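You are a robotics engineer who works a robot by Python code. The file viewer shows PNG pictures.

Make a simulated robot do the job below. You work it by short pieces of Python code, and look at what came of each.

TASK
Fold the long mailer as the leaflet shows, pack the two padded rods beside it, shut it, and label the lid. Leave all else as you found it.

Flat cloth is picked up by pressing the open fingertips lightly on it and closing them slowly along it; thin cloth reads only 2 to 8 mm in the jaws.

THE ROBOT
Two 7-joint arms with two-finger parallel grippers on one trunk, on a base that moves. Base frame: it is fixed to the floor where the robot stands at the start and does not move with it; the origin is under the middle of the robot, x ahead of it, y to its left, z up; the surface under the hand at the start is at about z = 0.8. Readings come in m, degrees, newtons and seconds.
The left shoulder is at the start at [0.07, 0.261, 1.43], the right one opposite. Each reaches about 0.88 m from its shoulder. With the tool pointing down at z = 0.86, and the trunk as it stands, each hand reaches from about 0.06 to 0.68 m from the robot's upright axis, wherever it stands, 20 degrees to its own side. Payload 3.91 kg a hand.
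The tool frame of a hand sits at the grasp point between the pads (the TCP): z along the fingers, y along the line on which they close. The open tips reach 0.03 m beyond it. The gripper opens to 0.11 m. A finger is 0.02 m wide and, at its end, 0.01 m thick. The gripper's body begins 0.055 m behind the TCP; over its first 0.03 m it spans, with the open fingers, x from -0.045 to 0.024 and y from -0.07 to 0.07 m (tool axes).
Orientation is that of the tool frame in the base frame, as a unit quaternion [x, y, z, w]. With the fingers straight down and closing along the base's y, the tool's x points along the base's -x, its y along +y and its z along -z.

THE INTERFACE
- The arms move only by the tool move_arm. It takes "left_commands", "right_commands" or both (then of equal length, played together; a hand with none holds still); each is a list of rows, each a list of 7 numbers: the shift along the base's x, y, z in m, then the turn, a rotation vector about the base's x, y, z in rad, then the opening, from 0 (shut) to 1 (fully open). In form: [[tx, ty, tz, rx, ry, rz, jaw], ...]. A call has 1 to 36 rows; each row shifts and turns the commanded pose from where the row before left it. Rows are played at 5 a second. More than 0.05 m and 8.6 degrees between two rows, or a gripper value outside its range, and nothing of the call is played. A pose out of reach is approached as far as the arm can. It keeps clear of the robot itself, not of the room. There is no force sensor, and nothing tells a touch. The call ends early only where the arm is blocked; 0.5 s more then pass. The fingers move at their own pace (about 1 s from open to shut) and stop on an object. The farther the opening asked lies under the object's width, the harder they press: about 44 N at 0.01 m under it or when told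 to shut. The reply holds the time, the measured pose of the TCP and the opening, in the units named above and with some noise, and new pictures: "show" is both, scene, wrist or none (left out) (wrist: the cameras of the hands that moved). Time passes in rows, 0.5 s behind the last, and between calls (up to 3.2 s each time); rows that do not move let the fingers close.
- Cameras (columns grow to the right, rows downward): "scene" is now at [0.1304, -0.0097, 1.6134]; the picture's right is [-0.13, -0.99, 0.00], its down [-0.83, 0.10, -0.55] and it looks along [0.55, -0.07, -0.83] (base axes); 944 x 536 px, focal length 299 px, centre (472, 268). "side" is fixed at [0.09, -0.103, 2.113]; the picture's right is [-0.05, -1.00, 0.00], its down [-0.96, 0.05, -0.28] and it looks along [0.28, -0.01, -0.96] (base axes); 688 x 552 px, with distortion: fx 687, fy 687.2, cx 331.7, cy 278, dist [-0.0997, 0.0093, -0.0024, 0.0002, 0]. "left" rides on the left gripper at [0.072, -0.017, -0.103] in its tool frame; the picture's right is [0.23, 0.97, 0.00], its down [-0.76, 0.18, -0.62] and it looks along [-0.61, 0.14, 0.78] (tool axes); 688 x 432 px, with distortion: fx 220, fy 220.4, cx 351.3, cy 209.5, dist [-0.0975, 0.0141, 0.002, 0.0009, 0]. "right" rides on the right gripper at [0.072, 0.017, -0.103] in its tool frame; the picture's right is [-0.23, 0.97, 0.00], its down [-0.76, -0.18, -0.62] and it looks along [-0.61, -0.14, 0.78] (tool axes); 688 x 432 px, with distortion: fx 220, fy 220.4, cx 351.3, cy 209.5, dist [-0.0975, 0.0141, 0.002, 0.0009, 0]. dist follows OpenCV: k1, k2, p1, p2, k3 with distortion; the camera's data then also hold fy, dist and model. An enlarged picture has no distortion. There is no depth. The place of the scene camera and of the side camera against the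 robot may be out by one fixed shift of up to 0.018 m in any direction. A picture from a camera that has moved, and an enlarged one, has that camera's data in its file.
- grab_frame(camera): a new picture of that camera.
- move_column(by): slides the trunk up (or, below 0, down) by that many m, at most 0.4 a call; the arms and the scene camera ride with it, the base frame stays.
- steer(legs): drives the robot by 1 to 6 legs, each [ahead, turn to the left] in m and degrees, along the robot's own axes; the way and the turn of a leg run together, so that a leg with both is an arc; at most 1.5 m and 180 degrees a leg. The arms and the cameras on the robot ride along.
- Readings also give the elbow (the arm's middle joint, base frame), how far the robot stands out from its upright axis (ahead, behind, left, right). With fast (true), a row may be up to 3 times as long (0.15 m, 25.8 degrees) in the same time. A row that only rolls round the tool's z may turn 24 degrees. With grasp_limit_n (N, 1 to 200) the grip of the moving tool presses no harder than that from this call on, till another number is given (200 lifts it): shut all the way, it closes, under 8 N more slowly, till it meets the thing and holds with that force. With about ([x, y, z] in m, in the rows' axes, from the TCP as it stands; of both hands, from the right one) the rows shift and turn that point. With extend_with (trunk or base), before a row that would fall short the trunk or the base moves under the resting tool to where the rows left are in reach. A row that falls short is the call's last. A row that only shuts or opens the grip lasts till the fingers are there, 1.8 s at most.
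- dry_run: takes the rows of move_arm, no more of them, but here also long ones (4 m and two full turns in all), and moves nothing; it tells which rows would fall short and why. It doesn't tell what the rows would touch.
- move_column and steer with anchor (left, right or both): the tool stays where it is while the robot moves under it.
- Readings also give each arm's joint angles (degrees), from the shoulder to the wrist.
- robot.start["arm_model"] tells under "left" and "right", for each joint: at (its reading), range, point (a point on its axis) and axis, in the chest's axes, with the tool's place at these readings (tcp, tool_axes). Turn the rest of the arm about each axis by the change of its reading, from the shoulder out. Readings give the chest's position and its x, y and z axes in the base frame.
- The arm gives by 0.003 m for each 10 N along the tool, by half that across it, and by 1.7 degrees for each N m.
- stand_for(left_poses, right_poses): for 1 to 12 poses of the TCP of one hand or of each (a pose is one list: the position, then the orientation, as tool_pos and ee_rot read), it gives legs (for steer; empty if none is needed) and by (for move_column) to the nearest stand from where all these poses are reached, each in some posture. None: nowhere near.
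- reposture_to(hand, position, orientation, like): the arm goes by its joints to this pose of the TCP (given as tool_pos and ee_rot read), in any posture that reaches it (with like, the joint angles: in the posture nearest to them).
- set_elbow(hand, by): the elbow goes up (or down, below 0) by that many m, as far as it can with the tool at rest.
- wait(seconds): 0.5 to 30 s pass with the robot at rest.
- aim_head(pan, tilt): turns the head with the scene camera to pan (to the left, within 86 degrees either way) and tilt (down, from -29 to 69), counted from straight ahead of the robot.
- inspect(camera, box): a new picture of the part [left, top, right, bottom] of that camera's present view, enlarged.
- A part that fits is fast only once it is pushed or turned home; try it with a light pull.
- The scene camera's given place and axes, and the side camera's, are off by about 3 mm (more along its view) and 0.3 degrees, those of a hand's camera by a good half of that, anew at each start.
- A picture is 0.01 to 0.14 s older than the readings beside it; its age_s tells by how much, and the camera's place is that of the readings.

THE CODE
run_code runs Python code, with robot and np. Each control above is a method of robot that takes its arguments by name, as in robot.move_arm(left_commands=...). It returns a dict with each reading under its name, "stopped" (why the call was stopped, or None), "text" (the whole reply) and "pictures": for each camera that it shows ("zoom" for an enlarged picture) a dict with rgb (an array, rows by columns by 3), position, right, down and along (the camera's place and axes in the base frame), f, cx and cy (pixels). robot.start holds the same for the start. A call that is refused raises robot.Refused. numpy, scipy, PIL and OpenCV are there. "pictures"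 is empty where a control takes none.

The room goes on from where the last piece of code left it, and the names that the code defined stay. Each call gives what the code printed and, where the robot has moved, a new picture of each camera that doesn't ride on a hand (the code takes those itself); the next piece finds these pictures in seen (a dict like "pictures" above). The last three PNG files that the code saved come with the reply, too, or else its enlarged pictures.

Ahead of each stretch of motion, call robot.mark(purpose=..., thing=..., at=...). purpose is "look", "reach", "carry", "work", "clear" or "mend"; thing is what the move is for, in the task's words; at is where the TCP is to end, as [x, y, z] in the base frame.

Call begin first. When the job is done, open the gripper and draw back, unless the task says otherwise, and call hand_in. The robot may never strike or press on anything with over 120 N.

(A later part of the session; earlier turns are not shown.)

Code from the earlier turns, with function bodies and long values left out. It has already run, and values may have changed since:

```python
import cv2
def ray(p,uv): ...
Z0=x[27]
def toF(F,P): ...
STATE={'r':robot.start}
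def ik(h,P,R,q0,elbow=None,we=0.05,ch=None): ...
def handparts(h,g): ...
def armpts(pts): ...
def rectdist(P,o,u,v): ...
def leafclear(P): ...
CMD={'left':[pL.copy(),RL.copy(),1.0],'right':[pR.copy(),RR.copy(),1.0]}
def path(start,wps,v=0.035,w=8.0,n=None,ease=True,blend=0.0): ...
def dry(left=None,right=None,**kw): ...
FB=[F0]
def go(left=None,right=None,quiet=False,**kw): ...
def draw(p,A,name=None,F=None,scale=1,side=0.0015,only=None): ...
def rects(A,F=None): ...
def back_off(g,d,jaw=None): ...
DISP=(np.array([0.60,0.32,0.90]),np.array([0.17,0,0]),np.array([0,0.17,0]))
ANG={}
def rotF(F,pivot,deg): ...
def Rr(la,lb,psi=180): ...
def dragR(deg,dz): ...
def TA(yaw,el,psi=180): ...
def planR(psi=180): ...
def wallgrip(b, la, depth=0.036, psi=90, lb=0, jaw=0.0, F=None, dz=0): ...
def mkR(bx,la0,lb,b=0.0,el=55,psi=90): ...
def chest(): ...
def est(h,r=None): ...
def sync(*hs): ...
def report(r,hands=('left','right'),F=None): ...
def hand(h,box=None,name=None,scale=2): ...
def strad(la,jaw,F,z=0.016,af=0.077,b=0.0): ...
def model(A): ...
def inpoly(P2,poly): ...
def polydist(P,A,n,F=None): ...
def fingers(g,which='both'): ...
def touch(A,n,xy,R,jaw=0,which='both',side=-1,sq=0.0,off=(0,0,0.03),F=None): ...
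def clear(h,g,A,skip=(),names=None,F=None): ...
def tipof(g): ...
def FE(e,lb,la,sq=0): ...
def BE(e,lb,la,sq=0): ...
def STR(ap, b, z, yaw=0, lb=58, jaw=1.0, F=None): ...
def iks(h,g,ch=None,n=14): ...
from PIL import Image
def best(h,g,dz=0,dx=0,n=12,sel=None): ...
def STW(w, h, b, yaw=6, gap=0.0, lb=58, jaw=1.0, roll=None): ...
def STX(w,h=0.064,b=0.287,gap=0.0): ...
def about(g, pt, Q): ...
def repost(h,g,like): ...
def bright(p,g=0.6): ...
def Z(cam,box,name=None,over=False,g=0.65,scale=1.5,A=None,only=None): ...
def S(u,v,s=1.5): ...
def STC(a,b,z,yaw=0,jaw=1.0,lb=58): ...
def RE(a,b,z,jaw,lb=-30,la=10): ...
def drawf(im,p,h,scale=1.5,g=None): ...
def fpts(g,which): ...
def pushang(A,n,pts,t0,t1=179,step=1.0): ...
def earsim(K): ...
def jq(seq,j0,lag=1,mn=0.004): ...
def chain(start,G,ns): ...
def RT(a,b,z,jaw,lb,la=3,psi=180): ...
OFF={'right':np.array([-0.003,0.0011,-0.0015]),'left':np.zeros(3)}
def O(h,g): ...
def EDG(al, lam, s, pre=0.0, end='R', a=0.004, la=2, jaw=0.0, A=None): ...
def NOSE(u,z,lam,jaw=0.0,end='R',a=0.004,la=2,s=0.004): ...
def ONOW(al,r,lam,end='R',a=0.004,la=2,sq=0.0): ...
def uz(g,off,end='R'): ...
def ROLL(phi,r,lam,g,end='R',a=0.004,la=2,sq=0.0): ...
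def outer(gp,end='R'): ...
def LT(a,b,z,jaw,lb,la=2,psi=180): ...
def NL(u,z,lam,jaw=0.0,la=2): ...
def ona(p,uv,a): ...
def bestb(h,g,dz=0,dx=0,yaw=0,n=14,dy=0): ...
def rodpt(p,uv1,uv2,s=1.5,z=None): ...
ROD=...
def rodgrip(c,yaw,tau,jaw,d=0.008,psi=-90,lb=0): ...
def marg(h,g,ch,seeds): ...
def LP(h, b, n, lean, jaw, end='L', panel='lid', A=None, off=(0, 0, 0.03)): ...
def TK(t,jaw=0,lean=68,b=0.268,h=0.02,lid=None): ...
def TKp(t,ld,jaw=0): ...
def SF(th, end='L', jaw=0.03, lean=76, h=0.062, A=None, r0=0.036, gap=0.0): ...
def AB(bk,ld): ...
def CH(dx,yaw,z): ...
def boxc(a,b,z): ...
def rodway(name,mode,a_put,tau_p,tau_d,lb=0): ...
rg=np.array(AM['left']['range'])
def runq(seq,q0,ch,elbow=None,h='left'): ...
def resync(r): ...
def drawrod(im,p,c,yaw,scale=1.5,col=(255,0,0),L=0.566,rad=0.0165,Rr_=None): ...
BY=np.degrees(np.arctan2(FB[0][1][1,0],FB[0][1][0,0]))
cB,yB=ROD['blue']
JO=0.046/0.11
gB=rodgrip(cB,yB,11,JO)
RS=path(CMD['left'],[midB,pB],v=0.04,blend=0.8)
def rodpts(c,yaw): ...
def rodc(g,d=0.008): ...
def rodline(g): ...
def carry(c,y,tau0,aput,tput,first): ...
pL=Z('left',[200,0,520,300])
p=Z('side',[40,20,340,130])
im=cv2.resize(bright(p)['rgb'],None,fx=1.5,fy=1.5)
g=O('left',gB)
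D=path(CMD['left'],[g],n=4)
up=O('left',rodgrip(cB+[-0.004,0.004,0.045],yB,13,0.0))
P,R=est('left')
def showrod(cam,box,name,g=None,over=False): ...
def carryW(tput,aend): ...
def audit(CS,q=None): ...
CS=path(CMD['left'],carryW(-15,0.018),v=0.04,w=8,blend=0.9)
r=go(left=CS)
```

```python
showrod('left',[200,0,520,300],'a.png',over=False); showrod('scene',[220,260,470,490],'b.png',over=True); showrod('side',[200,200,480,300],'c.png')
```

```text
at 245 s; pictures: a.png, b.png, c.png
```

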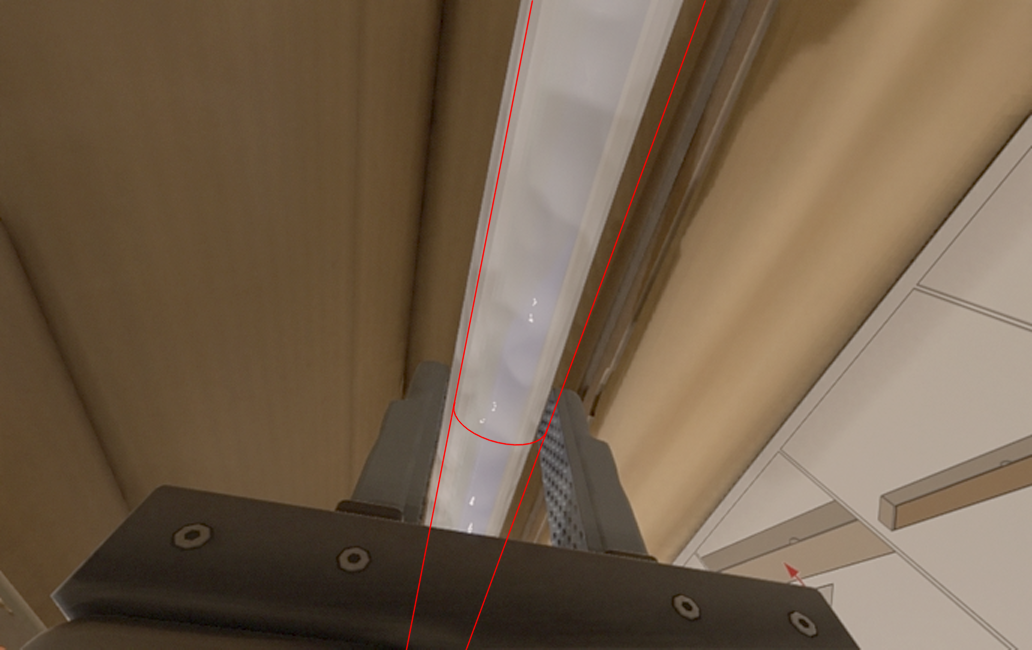

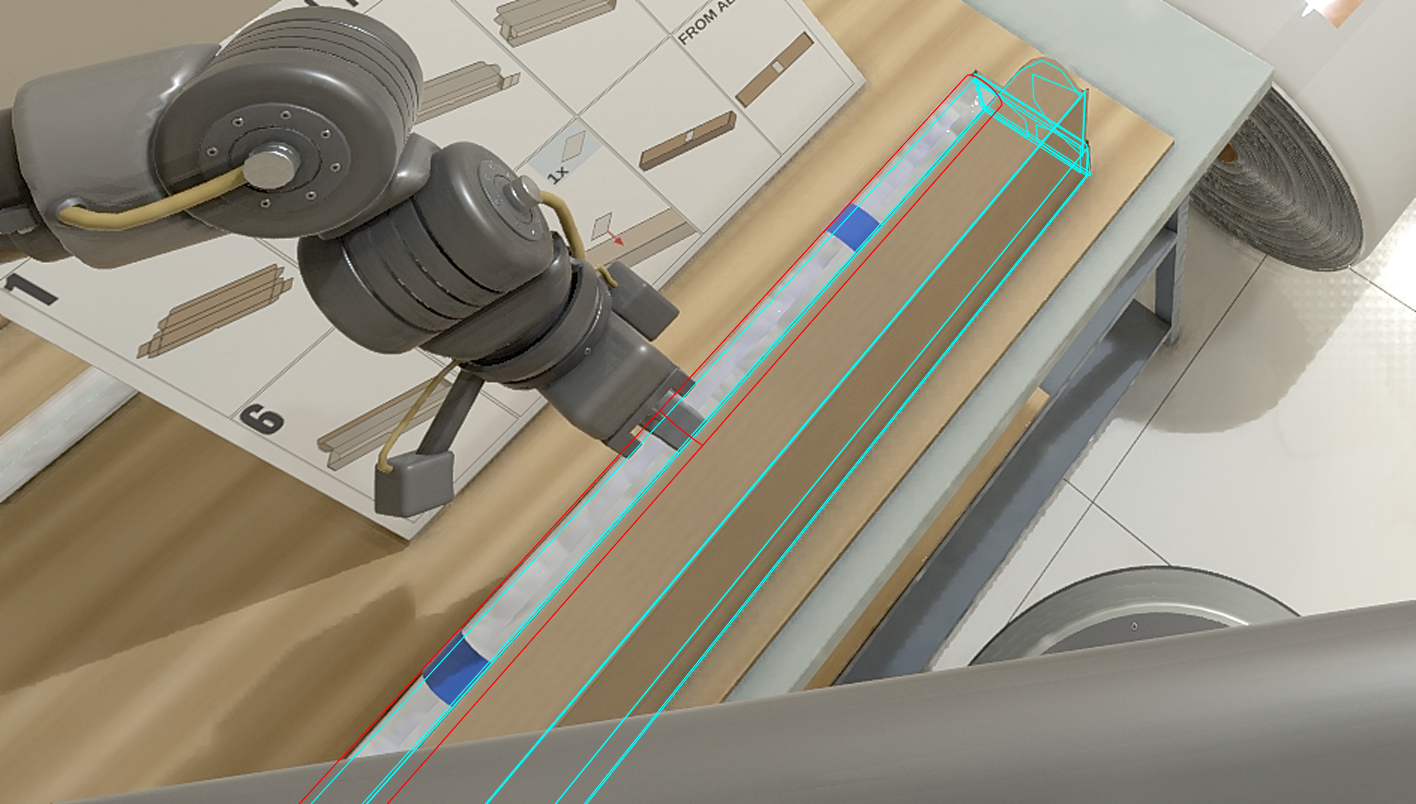

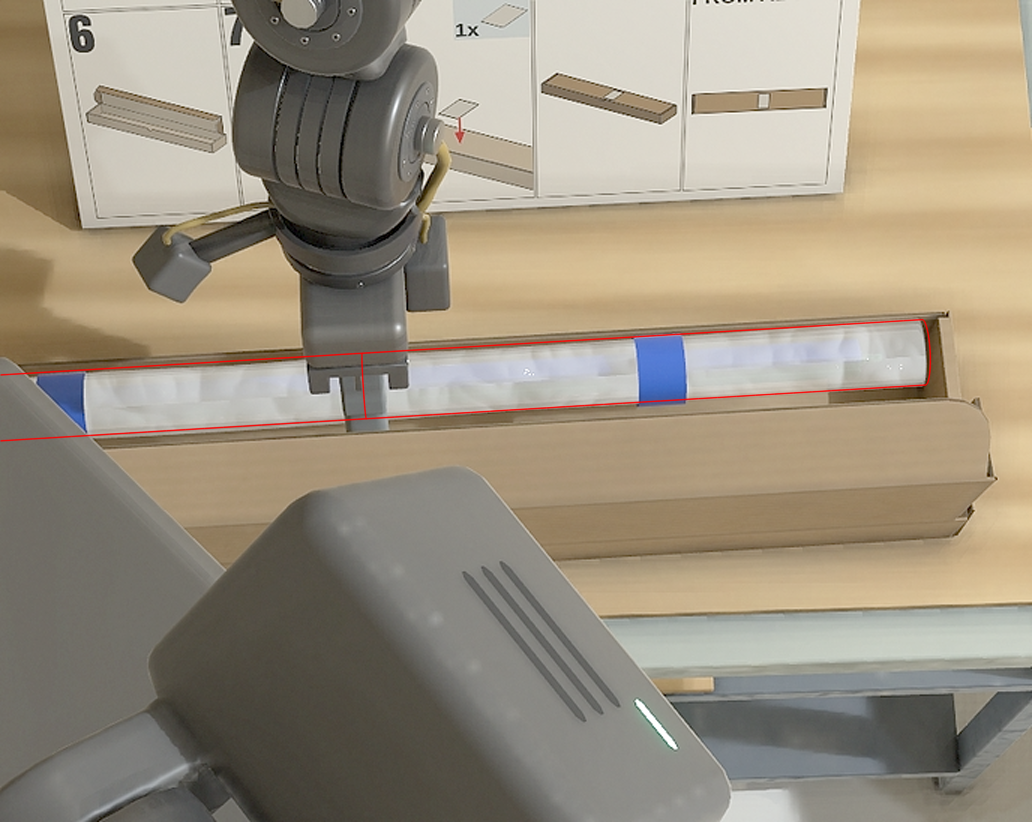

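```python
OFF['left']=np.array([0,-0.002,-0.001])
for a_,t_ in ((-0.018,-15),(-0.018,-17),(-0.015,-15)):
    g=rodgrip(boxc(a_,0,0.0185),BY,t_,0.043/0.11); print(a_,t_,clear('left',g,ANG))
gp=O('left',rodgrip(boxc(-0.018,0,0.0185),BY,-16,0.0))
D=path(CMD['left'],[O('left',rodgrip(boxc(-0.006,0,0.045),BY,-16,0.0)),gp],n=7,blend=0.3)
for g in D: print(tipof(g),clear('left',(g[0],g[1],0.036/0.11),ANG))
audit(D); dry(left=D)
```

```text
-0.018 -15 f+/base 3 f-/back 3 body/lid 6 f+/table 6
-0.018 -17 f+/base 2 f-/back 3 f+/table 5 body/lid 9
-0.015 -15 f+/base 3 f+/table 6 f-/back 6 body/lid 9
[ 0.013 -0.001  0.077] body/tuck 21 f+/front 21 f-/lid 45 body/lid 48
[ 0.007 -0.001  0.066] f+/front 19 body/tuck 19 f-/lid 38 body/lid 39
[ 0.    -0.002  0.053] body/tuck 16 f+/front 22 f-/lid 30 body/lid 31
[-0.006 -0.002  0.04 ] body/tuck 14 f+/front 20 f-/back 23 f-/lid 23
[-0.013 -0.002  0.027] body/tuck 13 f-/back 15 body/lid 16 f+/base 19
[-0.018 -0.002  0.015] f+/base 8 f-/back 9 body/lid 10 f+/table 11
[-0.02  -0.002  0.01 ] f+/base 2 f+/table 5 f-/back 6 body/lid 7
{'rod-leaf': (134, 1), 'rod-disp': (117, 0), 'rod-box': (1, 3), 'hand-leaf': (111, 6), 'hand-lid': (9, 6), 'arm-leaf': (95, 6), 'arm-tuck': (95, 6), 'marg': (13, 0)}
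left n 7 max step 0.0146 0.3
every row is in reach
at 245 s; pictures: scene, side
```

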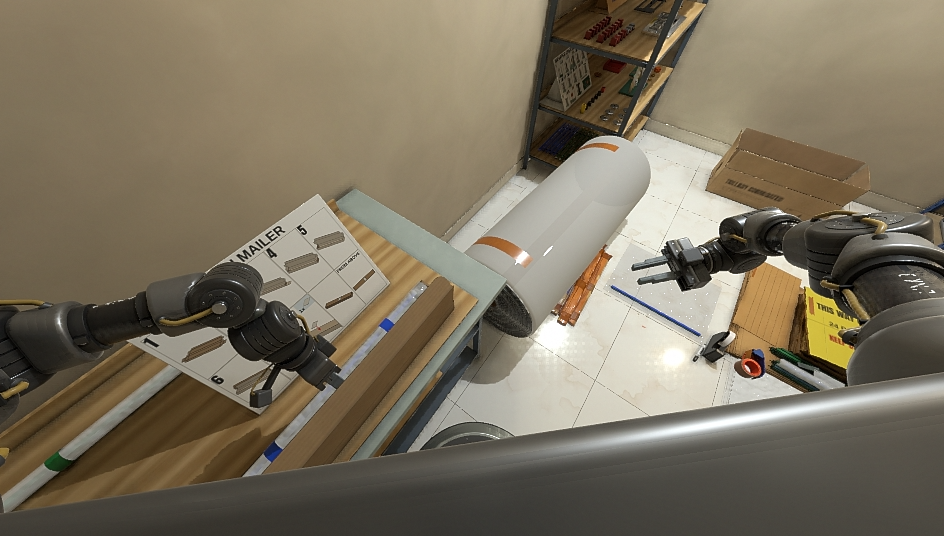

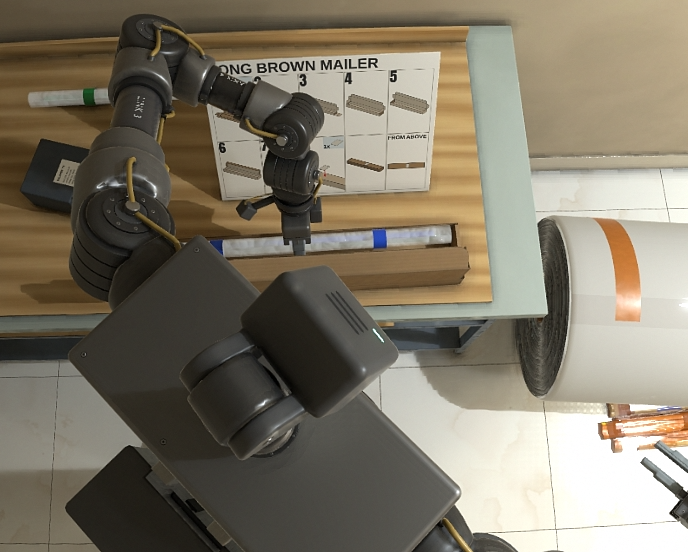

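```python
r=go(left=D)
showrod('left',[200,0,520,300],'a.png',over=True)
```

```text
left tip [-0.0213 -0.0031  0.0109] give mm [-1.1 -1.   1.1] rot [-0.1 -0.   0. ] w 0.0334 q [47, 44, -92, 110, -62, -24, 104] elb [0.67 0.13 1.18]
right tip [-0.4014 -0.5584  0.1597] give mm [-0.3 -0.  -0.3] rot [-0.1  0.1  0.1] w 0.0256 q [60, 52, -110, 40, -49, 94, -9] elb [-0.09 -0.58  1.24]
t 246.6 chest [0.1111, 0.001, 1.3835] stopped None
at 247 s; pictures: scene, side, a.png
```

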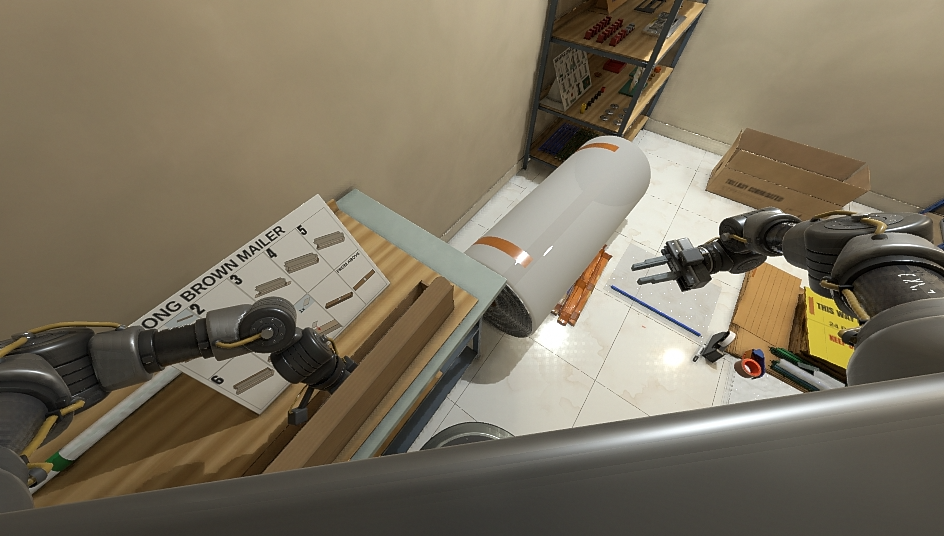

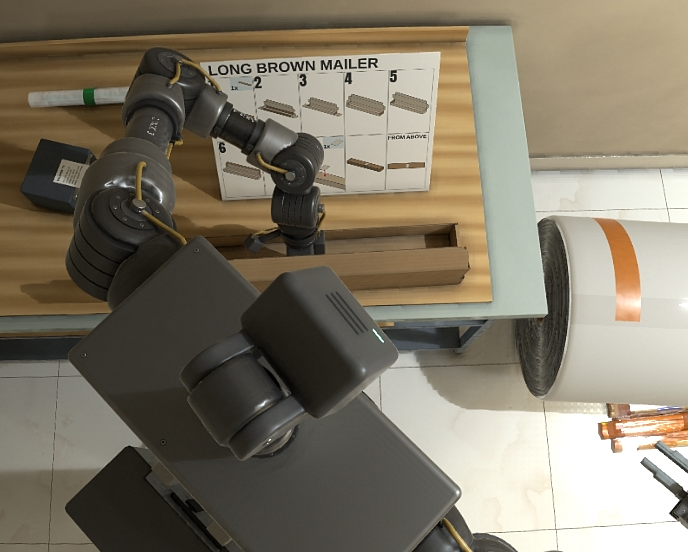

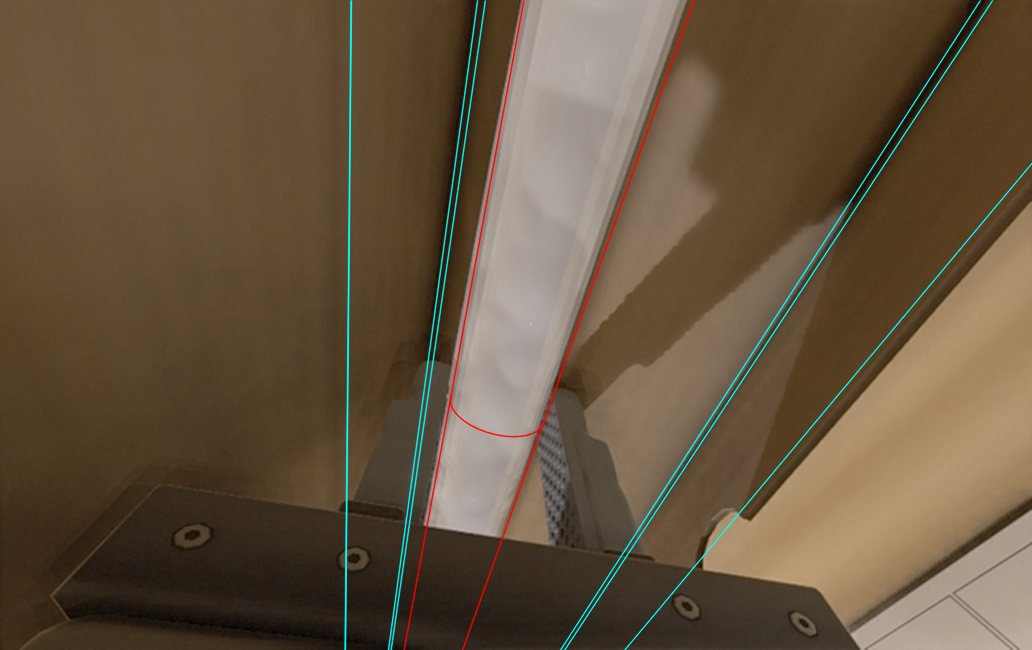

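```python
cG,yG=ROD['green']
g0=CMD['left']; j1=0.043/0.11
op=(g0[0]+FB[0][1]@[0.001,0,0.0005],g0[1],j1)
u1=back_off(op,0.035); u2=rodgrip(boxc(0.012,0.004,0.085),BY,-16,j1)
gG=rodgrip(cG,yG,10,JO); pG=back_off(gG,0.045)
W_=[u1,u2,rodgrip([0.56,0.06,0.93],0,-14,JO),rodgrip([0.65,0.20,0.935],0,-6,JO),rodgrip([0.80,0.235,0.92],yG,10,JO),pG]
RS=path(op,W_,v=0.04,blend=0.7)
RS=[(g[0],g[1],j1 if i<5 else JO) for i,g in enumerate(RS)]
audit(RS); dry(left=[op]+RS+[gG])
for g in RS[:4]: print(tipof(g),clear('left',g,ANG))
robot.mark(purpose='clear',thing='padded rod (blue bands)',at=[float(x) for x in u2[0]])
r=go(left=[op]+[op]+RS[:4],quiet=True)
pI=Z('left',[200,0,520,300],'c.png',over=True)
robot.mark(purpose='reach',thing='padded rod (green bands)',at=[float(x) for x in gG[0]])
r=go(left=RS[4:])
pL=Z('left',[200,0,520,300]); im=cv2.resize(bright(pL)['rgb'],None,fx=1.5,fy=1.5); drawrod(im,pL,cG,yG); Image.fromarray(im).save('a.png')
p=Z('side',[400,200,510,320],'b.png',over=True)
```

```text
{'rod-leaf': (0, 11), 'rod-disp': (5, 12), 'rod-box': (3, 1), 'hand-leaf': (50, 8), 'hand-lid': (13, 0), 'arm-leaf': (99, 0), 'arm-tuck': (108, 0), 'marg': (15, 2)}
left n 19 max step 0.045 4.3
every row is in reach
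[-0.015 -0.002  0.026] f-/back 10 body/tuck 12 body/lid 14 f-/lid 15
[-0.001  0.001  0.056] body/tuck 14 f+/front 21 f-/lid 26 f-/back 28
[0.017 0.019 0.08 ] f+/front 20 body/tuck 25 f-/lid 46 f-/tuck 49
[0.034 0.052 0.092] f+/front 33 body/tuck 38 f-/front 60 f-/tuck 61
left tip [0.3927 0.2837 0.0508] give mm [-2.1  2.   0.4] rot [-0.1  0.2  0.1] w 0.0452 q [49, 78, -92, 70, -40, -1, 42] elb [0.68 0.31 1.31]
right tip [-0.4012 -0.5584  0.16  ] give mm [-0.1 -0.1 -0. ] rot [-0.1  0.1  0.1] w 0.0256 q [60, 52, -110, 40, -49, 94, -9] elb [-0.09 -0.57  1.24]
t 252.1 chest [0.1118, 0.0008, 1.3824] stopped None
at 252 s; pictures: scene, side, c.png, a.png, b.png
```

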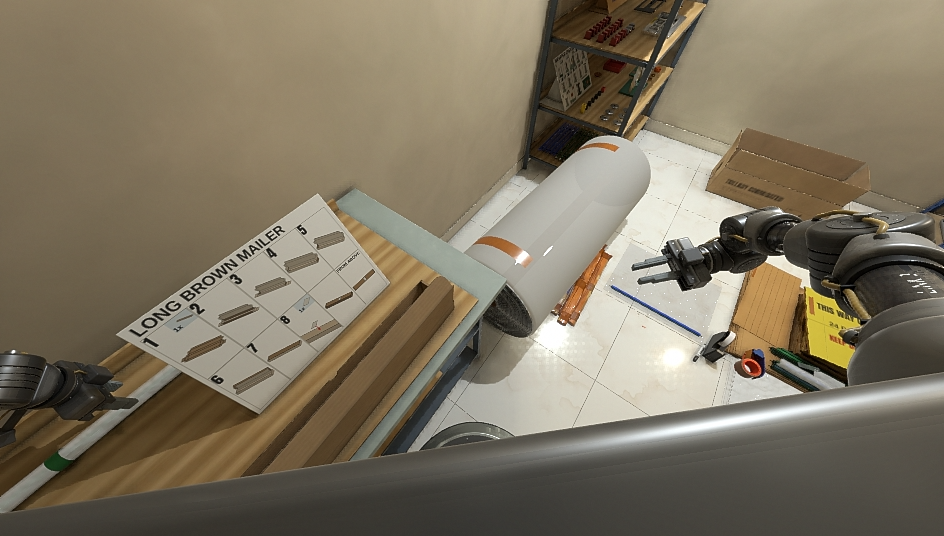

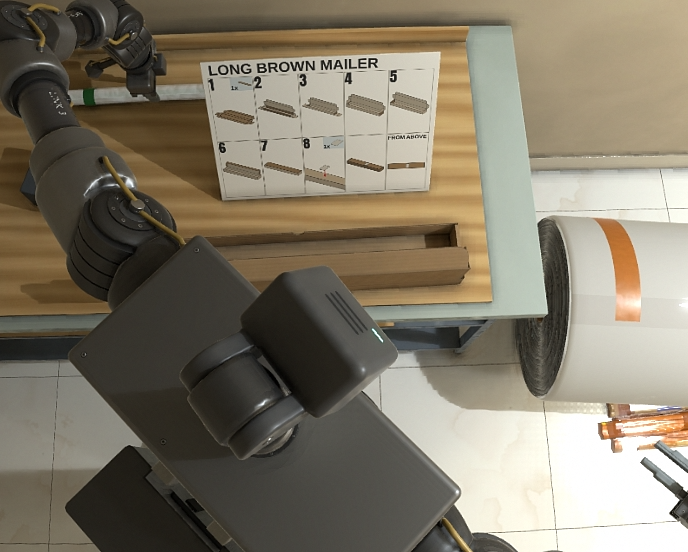

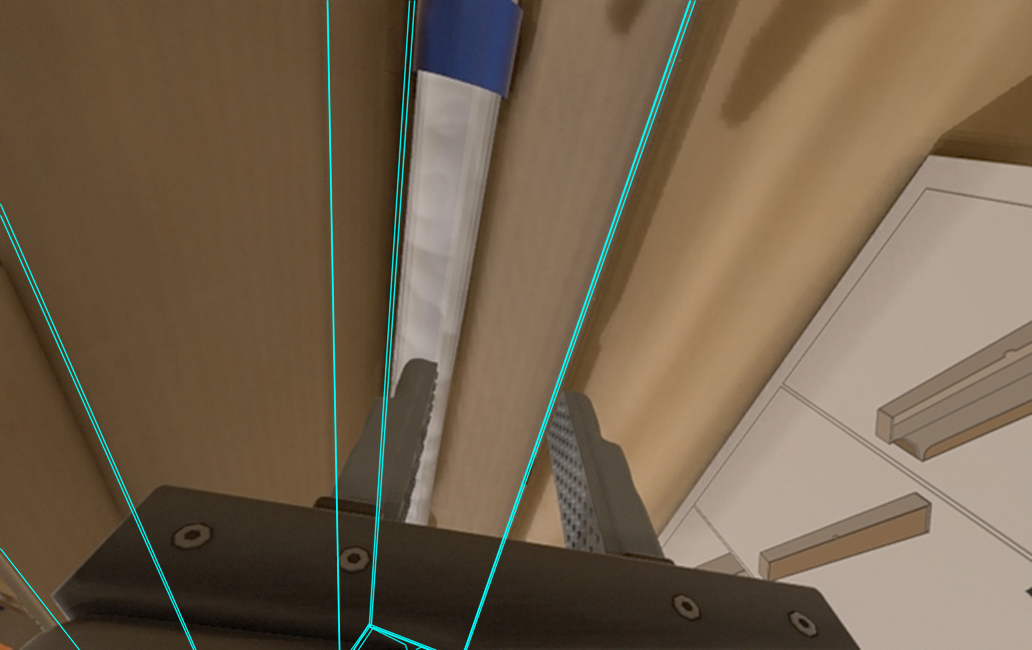

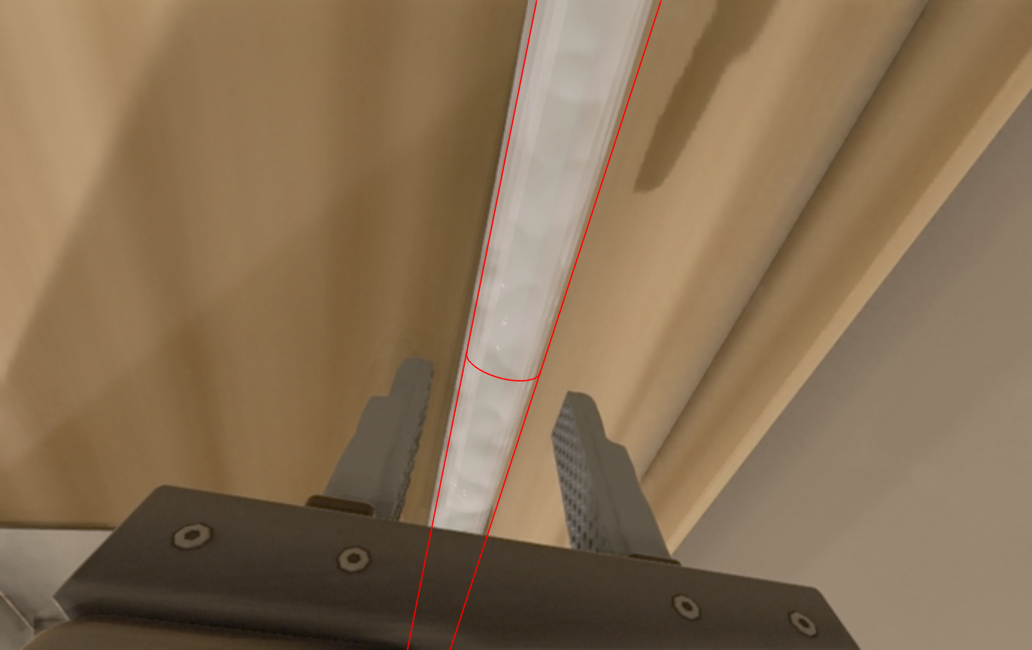

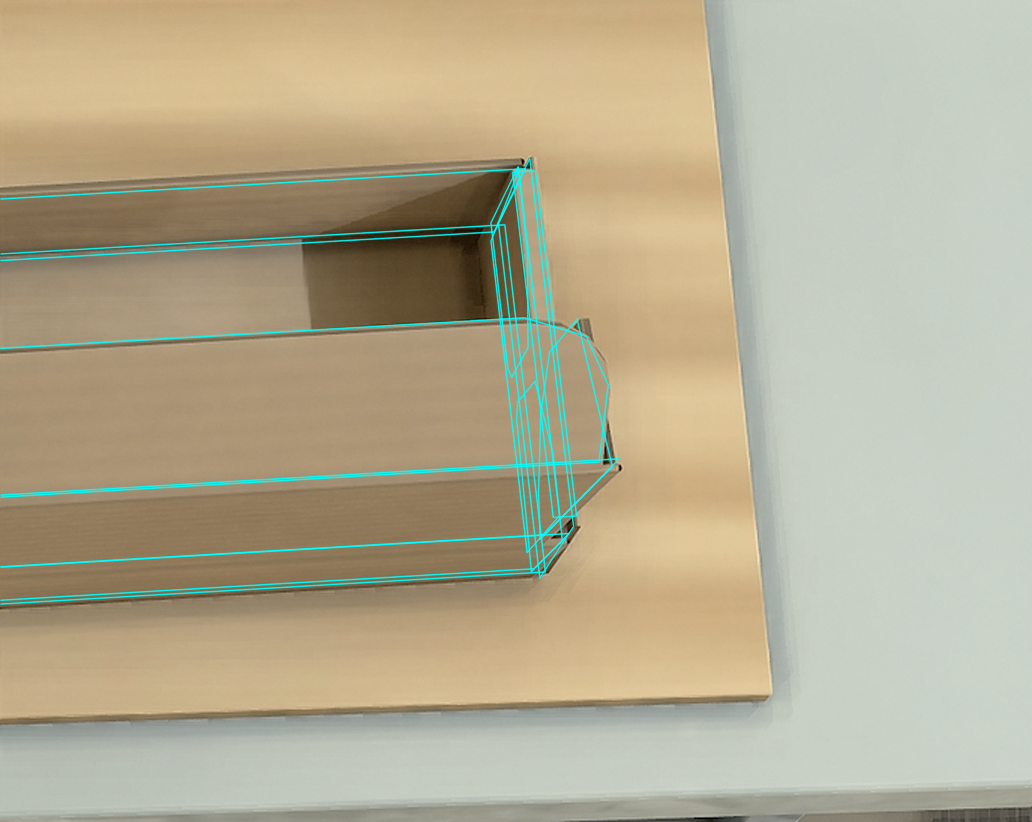

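```python
def rod_a(p,uv1,uv2,zc=0.018):
    o,v1=ray(p,S(*uv1)); _,v2=ray(p,S(*uv2)); v=(v1+v2)/np.linalg.norm(v1+v2); t=(Z0+zc-o[2])/v[2]; return toF(FB[0],o+t*v).round(4),round(2*t*np.sin(np.arccos(v1@v2)/2),4)
print(rod_a(pI,(418,70),(509,98)),rod_a(pI,(397,340),(449,350)))
for t_ in (0,-3,-6):
    for a_ in (0.019,0.015):
        print(t_,a_,'closed',clear('left',rodgrip(boxc(a_,0,0.018),BY,t_,0.035/0.11),ANG),'| open',clear('left',rodgrip(boxc(a_,0,0.018),BY,t_,0.041/0.11),ANG))
OFF['left']=np.array([0.001,-0.0015,0.001])
g=O('left',gG); D=path(CMD['left'],[g],n=4)
r=go(left=D,quiet=True); report(r,('left',))
r=go(left=[(g[0],g[1],0.0)])
```

```text
(array([-0.0197,  0.1362,  0.8288]), np.float64(0.0353)) (array([-0.0235,  0.028 ,  0.8288]), np.float64(0.028))
0 0.019 closed f+/front -0 f+/base 10 f-/base 10 body/tuck 11 | open f+/front 0 f+/base 10 f-/base 10 body/tuck 11
0 0.015 closed f+/front 4 body/tuck 7 f+/base 10 f-/base 10 | open f+/front 1 body/tuck 7 f+/base 10 f-/base 10
-3 0.019 closed f+/front -1 f+/base 9 f-/base 11 f+/table 12 | open f+/front 0 f+/base 8 f-/base 11 f+/table 11
-3 0.015 closed f+/front 2 f+/base 9 f-/base 11 f+/table 12 | open f+/front -1 f+/base 8 f-/base 11 f+/table 11
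-6 0.019 closed f+/front -1 f+/base 7 f+/table 10 f-/base 12 | open f+/front -1 f+/base 7 f+/table 10 f-/base 12
-6 0.015 closed f+/front 0 f+/base 7 f+/table 10 f-/base 12 | open f+/front -1 f+/base 7 f+/table 10 f-/base 12
left tip [0.4036 0.2796 0.0063] give mm [-0.1 -0.3 -0.9] rot [-0.1  0.1  0.1] w 0.0452 q [45, 71, -93, 58, -35, 3, 40] elb [0.68 0.28 1.27]
t 253.4 chest [0.1119, 0.0007, 1.3823] stopped None
left tip [0.4046 0.2804 0.0052] give mm [ 1.   0.4 -1.9] rot [0.  0.1 0.1] w 0.0343 q [45, 70, -93, 58, -35, 4, 40] elb [0.68 0.28 1.27]
right tip [-0.4012 -0.5584  0.1598] give mm [-0.1 -0.1 -0.2] rot [-0.1  0.1  0.1] w 0.0256 q [60, 52, -110, 40, -49, 94, -9] elb [-0.09 -0.57  1.24]
t 254.8 chest [0.1118, 0.0007, 1.3823] stopped None
at 255 s; pictures: scene, side
```

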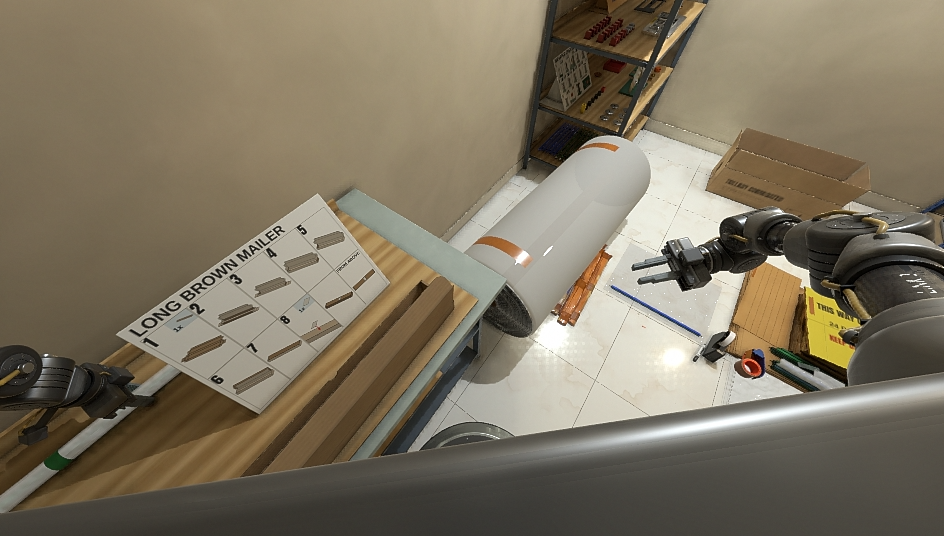

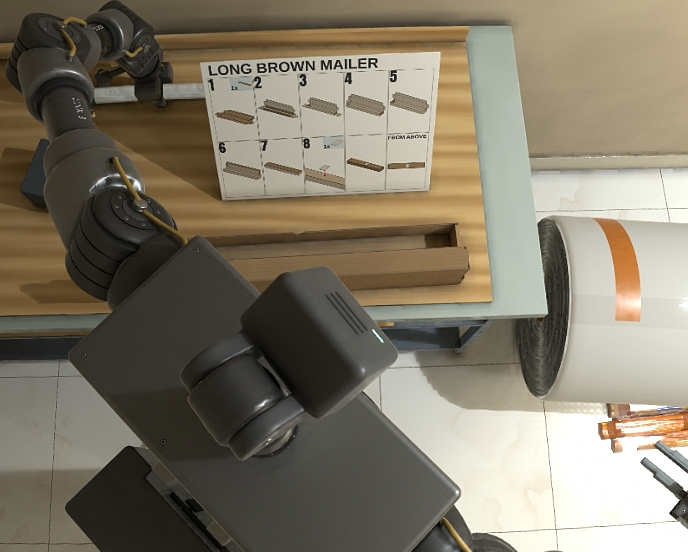

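```python
OFF['left']=np.array([0.001,-0.001,0.0])
gq=lambda cc,yy,t:O('left',rodgrip(cc,yy,t,0.0))
W_=[gq(cG+[-0.002,0.004,0.04],yG,11),gq([0.865,0.36,0.93],-2,16),gq([0.82,0.445,0.96],-4,16)]+carryW(-8,0.022)[2:-1]+[gq(boxc(0.024,0,0.088),BY,-8),gq(boxc(0.017,0,0.062),BY,-6)]
CS=path(CMD['left'],W_,v=0.04,w=8,blend=0.7)
audit(CS); dry(left=CS)
for g in CS[-4:]: print(tipof(g),clear('left',(g[0],g[1],0.035/0.11),ANG))
```

```text
{'rod-leaf': (39, 11), 'rod-disp': (14, 20), 'rod-box': (8, 25), 'hand-leaf': (41, 17), 'hand-lid': (12, 25), 'arm-leaf': (88, 0), 'arm-tuck': (126, 25), 'marg': (5, 24)}
left n 26 max step 0.0398 4.8
every row is in reach
[0.072 0.028 0.102] f-/front 54 f+/front 57 body/tuck 74 body/leaf 81
[0.043 0.009 0.088] f+/front 33 body/tuck 39 f-/front 47 f-/tuck 67
[ 0.022 -0.001  0.069] f+/front 14 body/tuck 16 body/lid 39 cam/tuck 40
[ 0.017 -0.001  0.054] f+/front 7 body/tuck 11 cam/tuck 30 body/lid 31
at 255 s; pictures: scene, side
```

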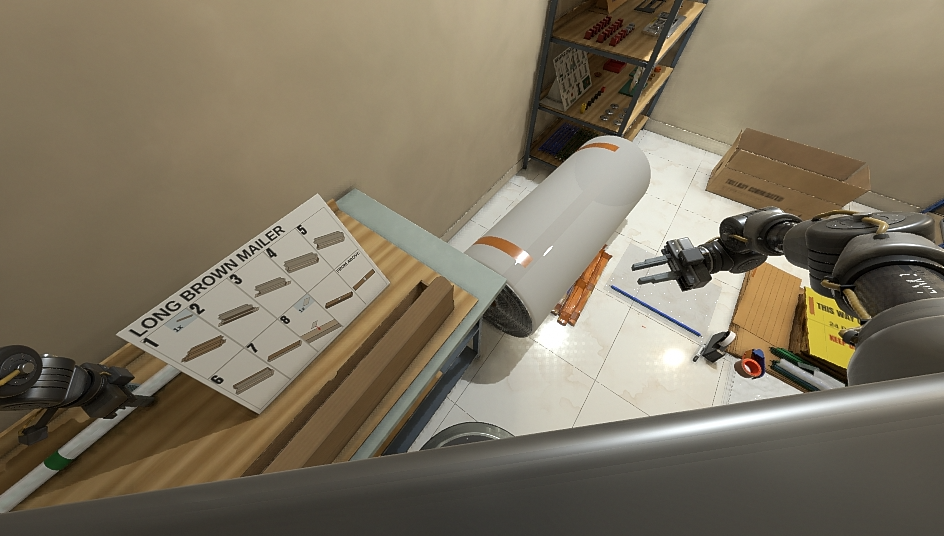

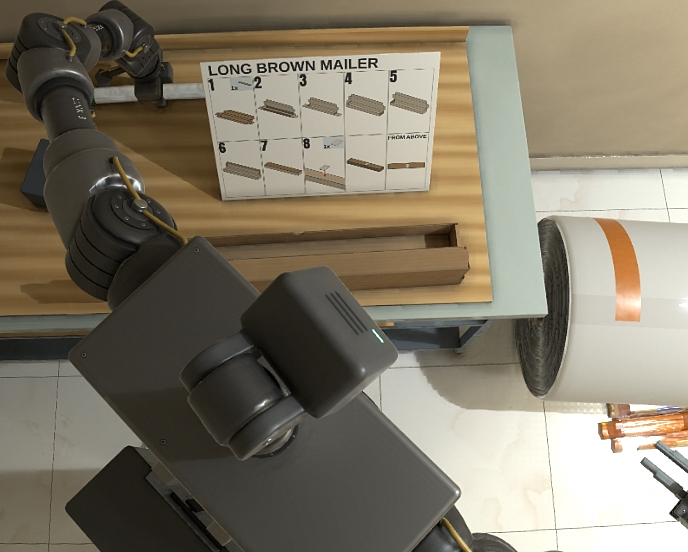

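```python
W_=W_[:-2]+[gq(boxc(0.022,0,0.082),BY,-11)]
CS=path(CMD['left'],W_,v=0.04,w=8,blend=0.7)
audit(CS); dry(left=CS)
robot.mark(purpose='carry',thing='padded rod (green bands)',at=[float(x) for x in rodgrip(boxc(0.015,0,0.018),BY,-2,0)[0]])
r=go(left=CS)
pI=showrod('left',[200,0,520,300],'a.png',over=True); showrod('side',[400,200,510,320],'b.png',over=True); showrod('scene',[220,260,470,490],'c.png')
```

```text
{'rod-leaf': (37, 11), 'rod-disp': (17, 20), 'rod-box': (21, 25), 'hand-leaf': (42, 18), 'hand-lid': (24, 25), 'arm-leaf': (87, 0), 'arm-tuck': (156, 25), 'marg': (7, 25)}
left n 26 max step 0.0388 4.7
every row is in reach
left tip [ 0.0195 -0.0021  0.0754] give mm [-1.9 -0.9  1.3] rot [-0.4  0.   0. ] w 0.0343 q [56, 48, -91, 120, -71, -23, 114] elb [0.7  0.13 1.23]
right tip [-0.4008 -0.5586  0.1601] give mm [ 0.3 -0.2  0.1] rot [-0.1  0.1  0. ] w 0.0256 q [60, 52, -110, 40, -49, 94, -9] elb [-0.09 -0.57  1.24]
t 260.5 chest [0.1121, 0.0005, 1.3839] stopped None
at 260 s; pictures: scene, side, a.png, b.png, c.png
```

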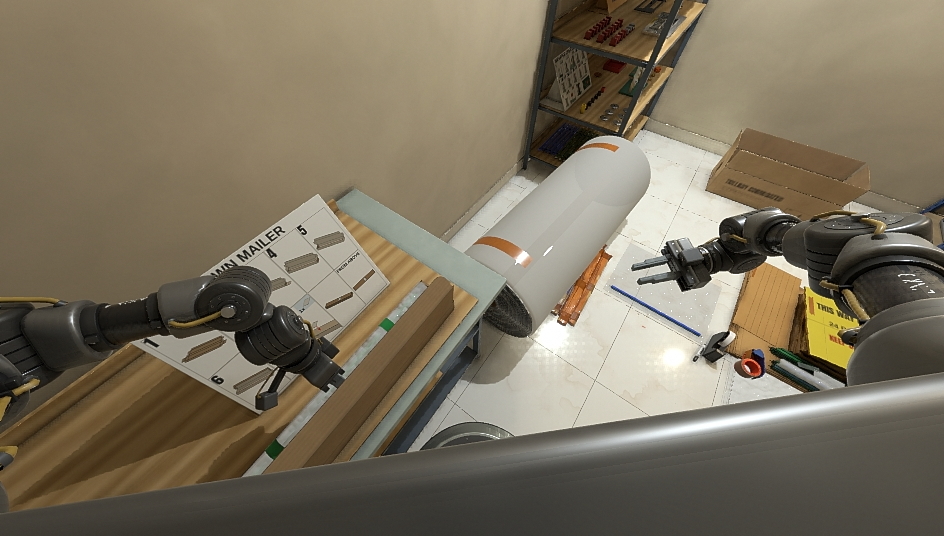

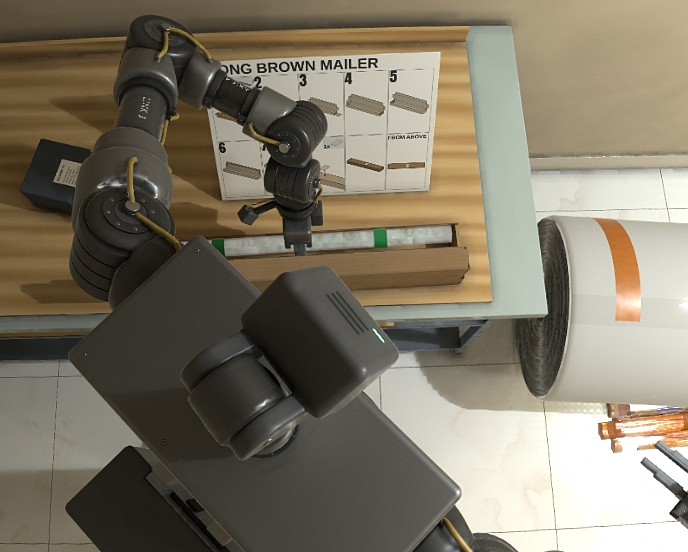

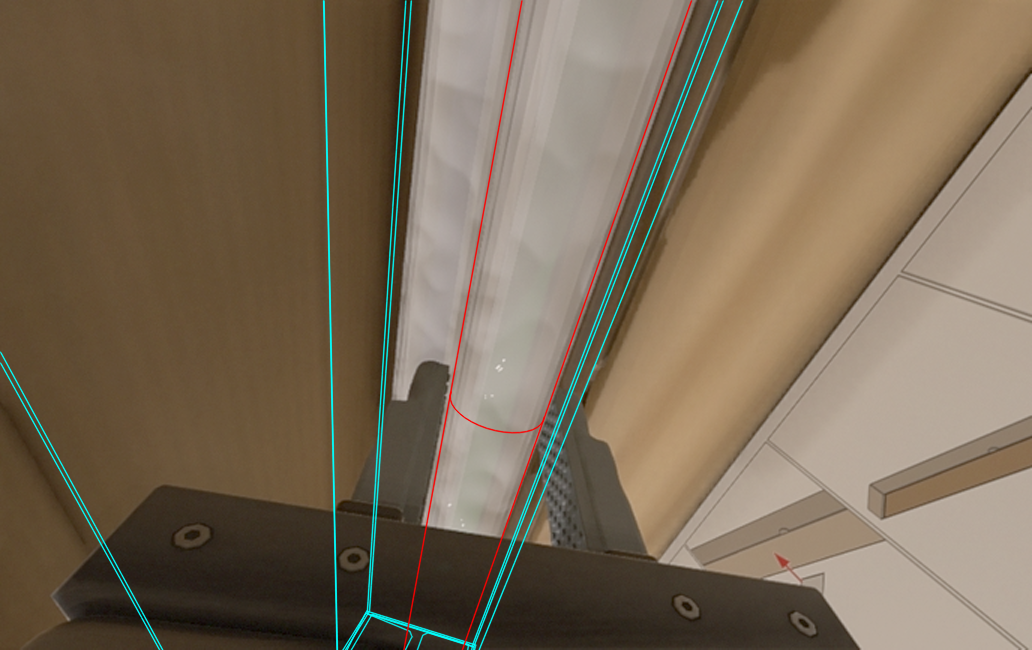

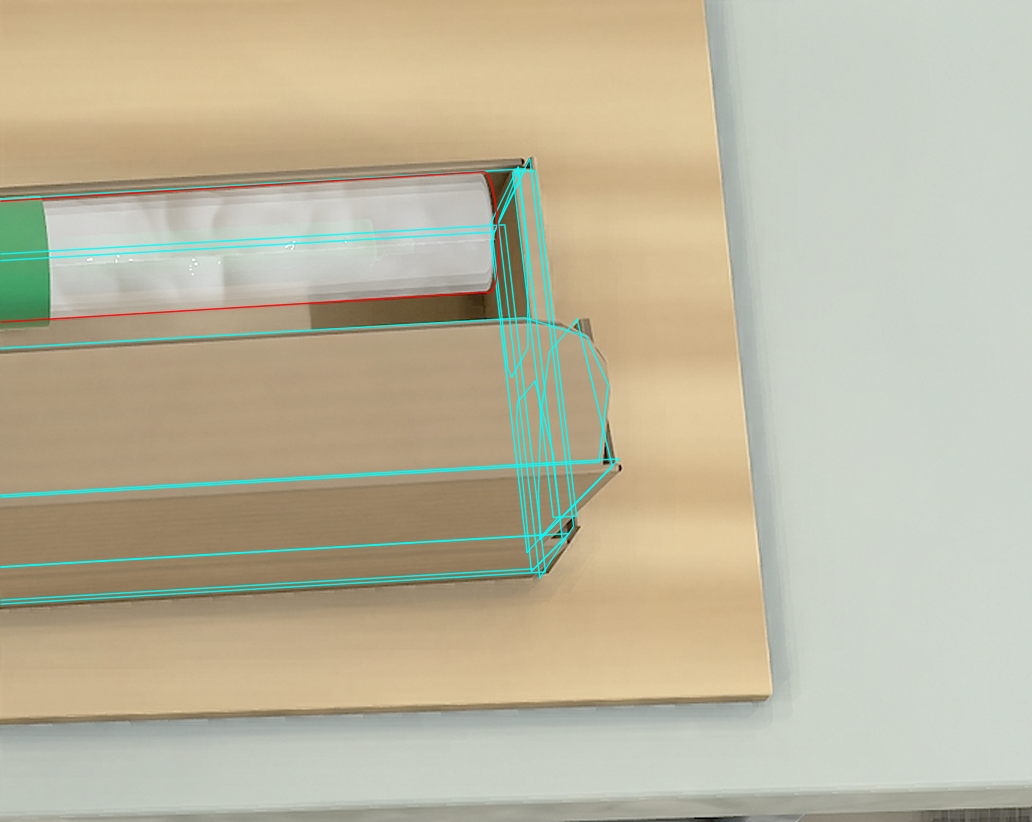

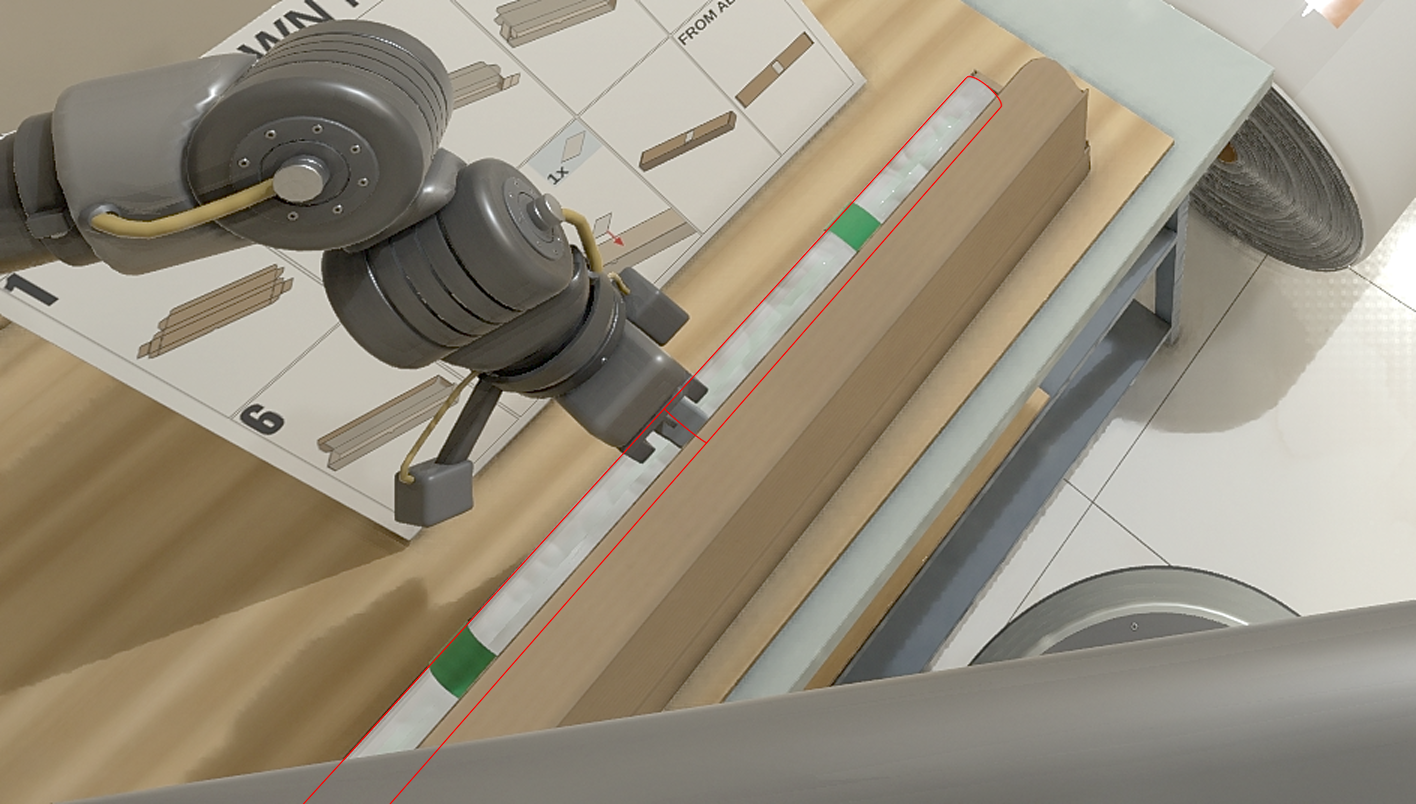

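```python
OFF['left']=np.array([0.0015,0.0,-0.001])
K=[(0.019,0.062,-8),(0.019,0.046,-6),(0.0195,0.036,-5),(0.013,0.0355,-7),(0.007,0.0355,-9),(0.014,0.031,-5),(0.0155,0.023,-2),(0.0155,0.018,-2)]
for a_,z_,t_ in K: print(a_,z_,t_,clear('left',rodgrip(boxc(a_,0,z_),BY,t_,0.035/0.11),ANG))
D=[gq(boxc(a_,0,z_),BY,t_) for a_,z_,t_ in K]
audit(D); dry(left=D)
```

```text
0.019 0.062 -8 f+/front 6 body/tuck 16 body/lid 35 cam/tuck 36
0.019 0.046 -6 f+/front 4 body/tuck 14 body/lid 31 cam/tuck 33
0.0195 0.036 -5 f+/front 3 body/tuck 18 f+/base 26 f+/table 29
0.013 0.0355 -7 f+/front 4 body/tuck 16 f+/base 24 body/lid 25
0.007 0.0355 -9 f+/front 9 body/tuck 14 body/lid 22 f+/base 23
0.014 0.031 -5 f+/front 3 body/tuck 16 f+/base 21 body/lid 23
0.0155 0.023 -2 f+/front 3 f+/base 14 f-/base 16 body/tuck 16
0.0155 0.018 -2 f+/front 2 f+/base 9 f-/base 11 f+/table 12
{'rod-leaf': (109, 2), 'rod-disp': (116, 0), 'rod-box': (7, 2), 'hand-leaf': (101, 2), 'hand-lid': (17, 7), 'arm-leaf': (93, 7), 'arm-tuck': (85, 7), 'marg': (14, 0)}
left n 8 max step 0.0211 4.0
every row is in reach
at 260 s; pictures: scene, side
```

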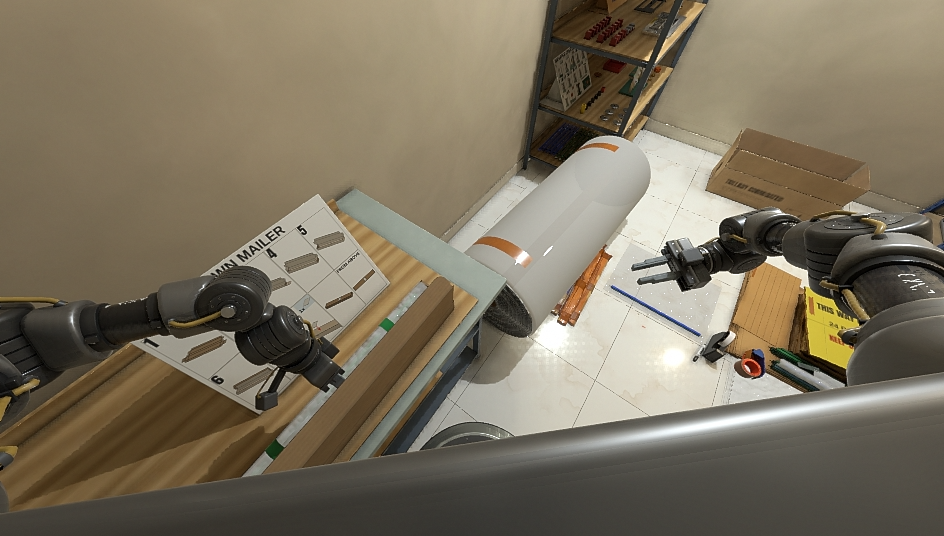

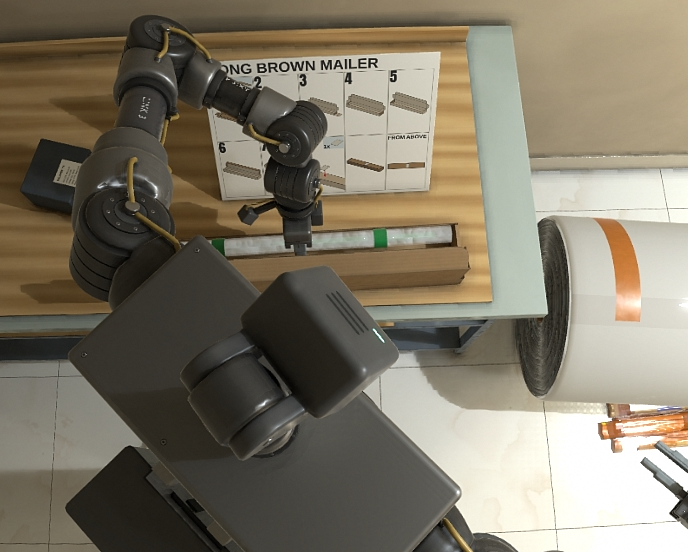

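```python
K=[(0.020,0.070,-9),(0.018,0.054,-7),(0.0185,0.042,-5),(0.019,0.036,-5),(0.013,0.0355,-6),(0.007,0.0355,-7)]
D=[gq(boxc(a_,0,z_),BY,t_) for a_,z_,t_ in K]
r=go(left=D)
pI=showrod('left',[200,0,520,300],'a.png',over=True); showrod('side',[400,200,510,320],'b.png',over=True)
```

```text
left tip [ 0.0073 -0.      0.0258] give mm [-0.3 -0.  -0.7] rot [ 0.  -0.1 -0. ] w 0.0343 q [50, 44, -94, 115, -68, -33, 111] elb [0.68 0.12 1.19]
right tip [-0.401  -0.5587  0.16  ] give mm [ 0.1 -0.4  0. ] rot [-0.1  0.1  0.1] w 0.0256 q [60, 52, -110, 40, -49, 94, -9] elb [-0.09 -0.57  1.24]
t 262.1 chest [0.1119, 0.0002, 1.3839] stopped None
at 262 s; pictures: scene, side, a.png, b.png
```

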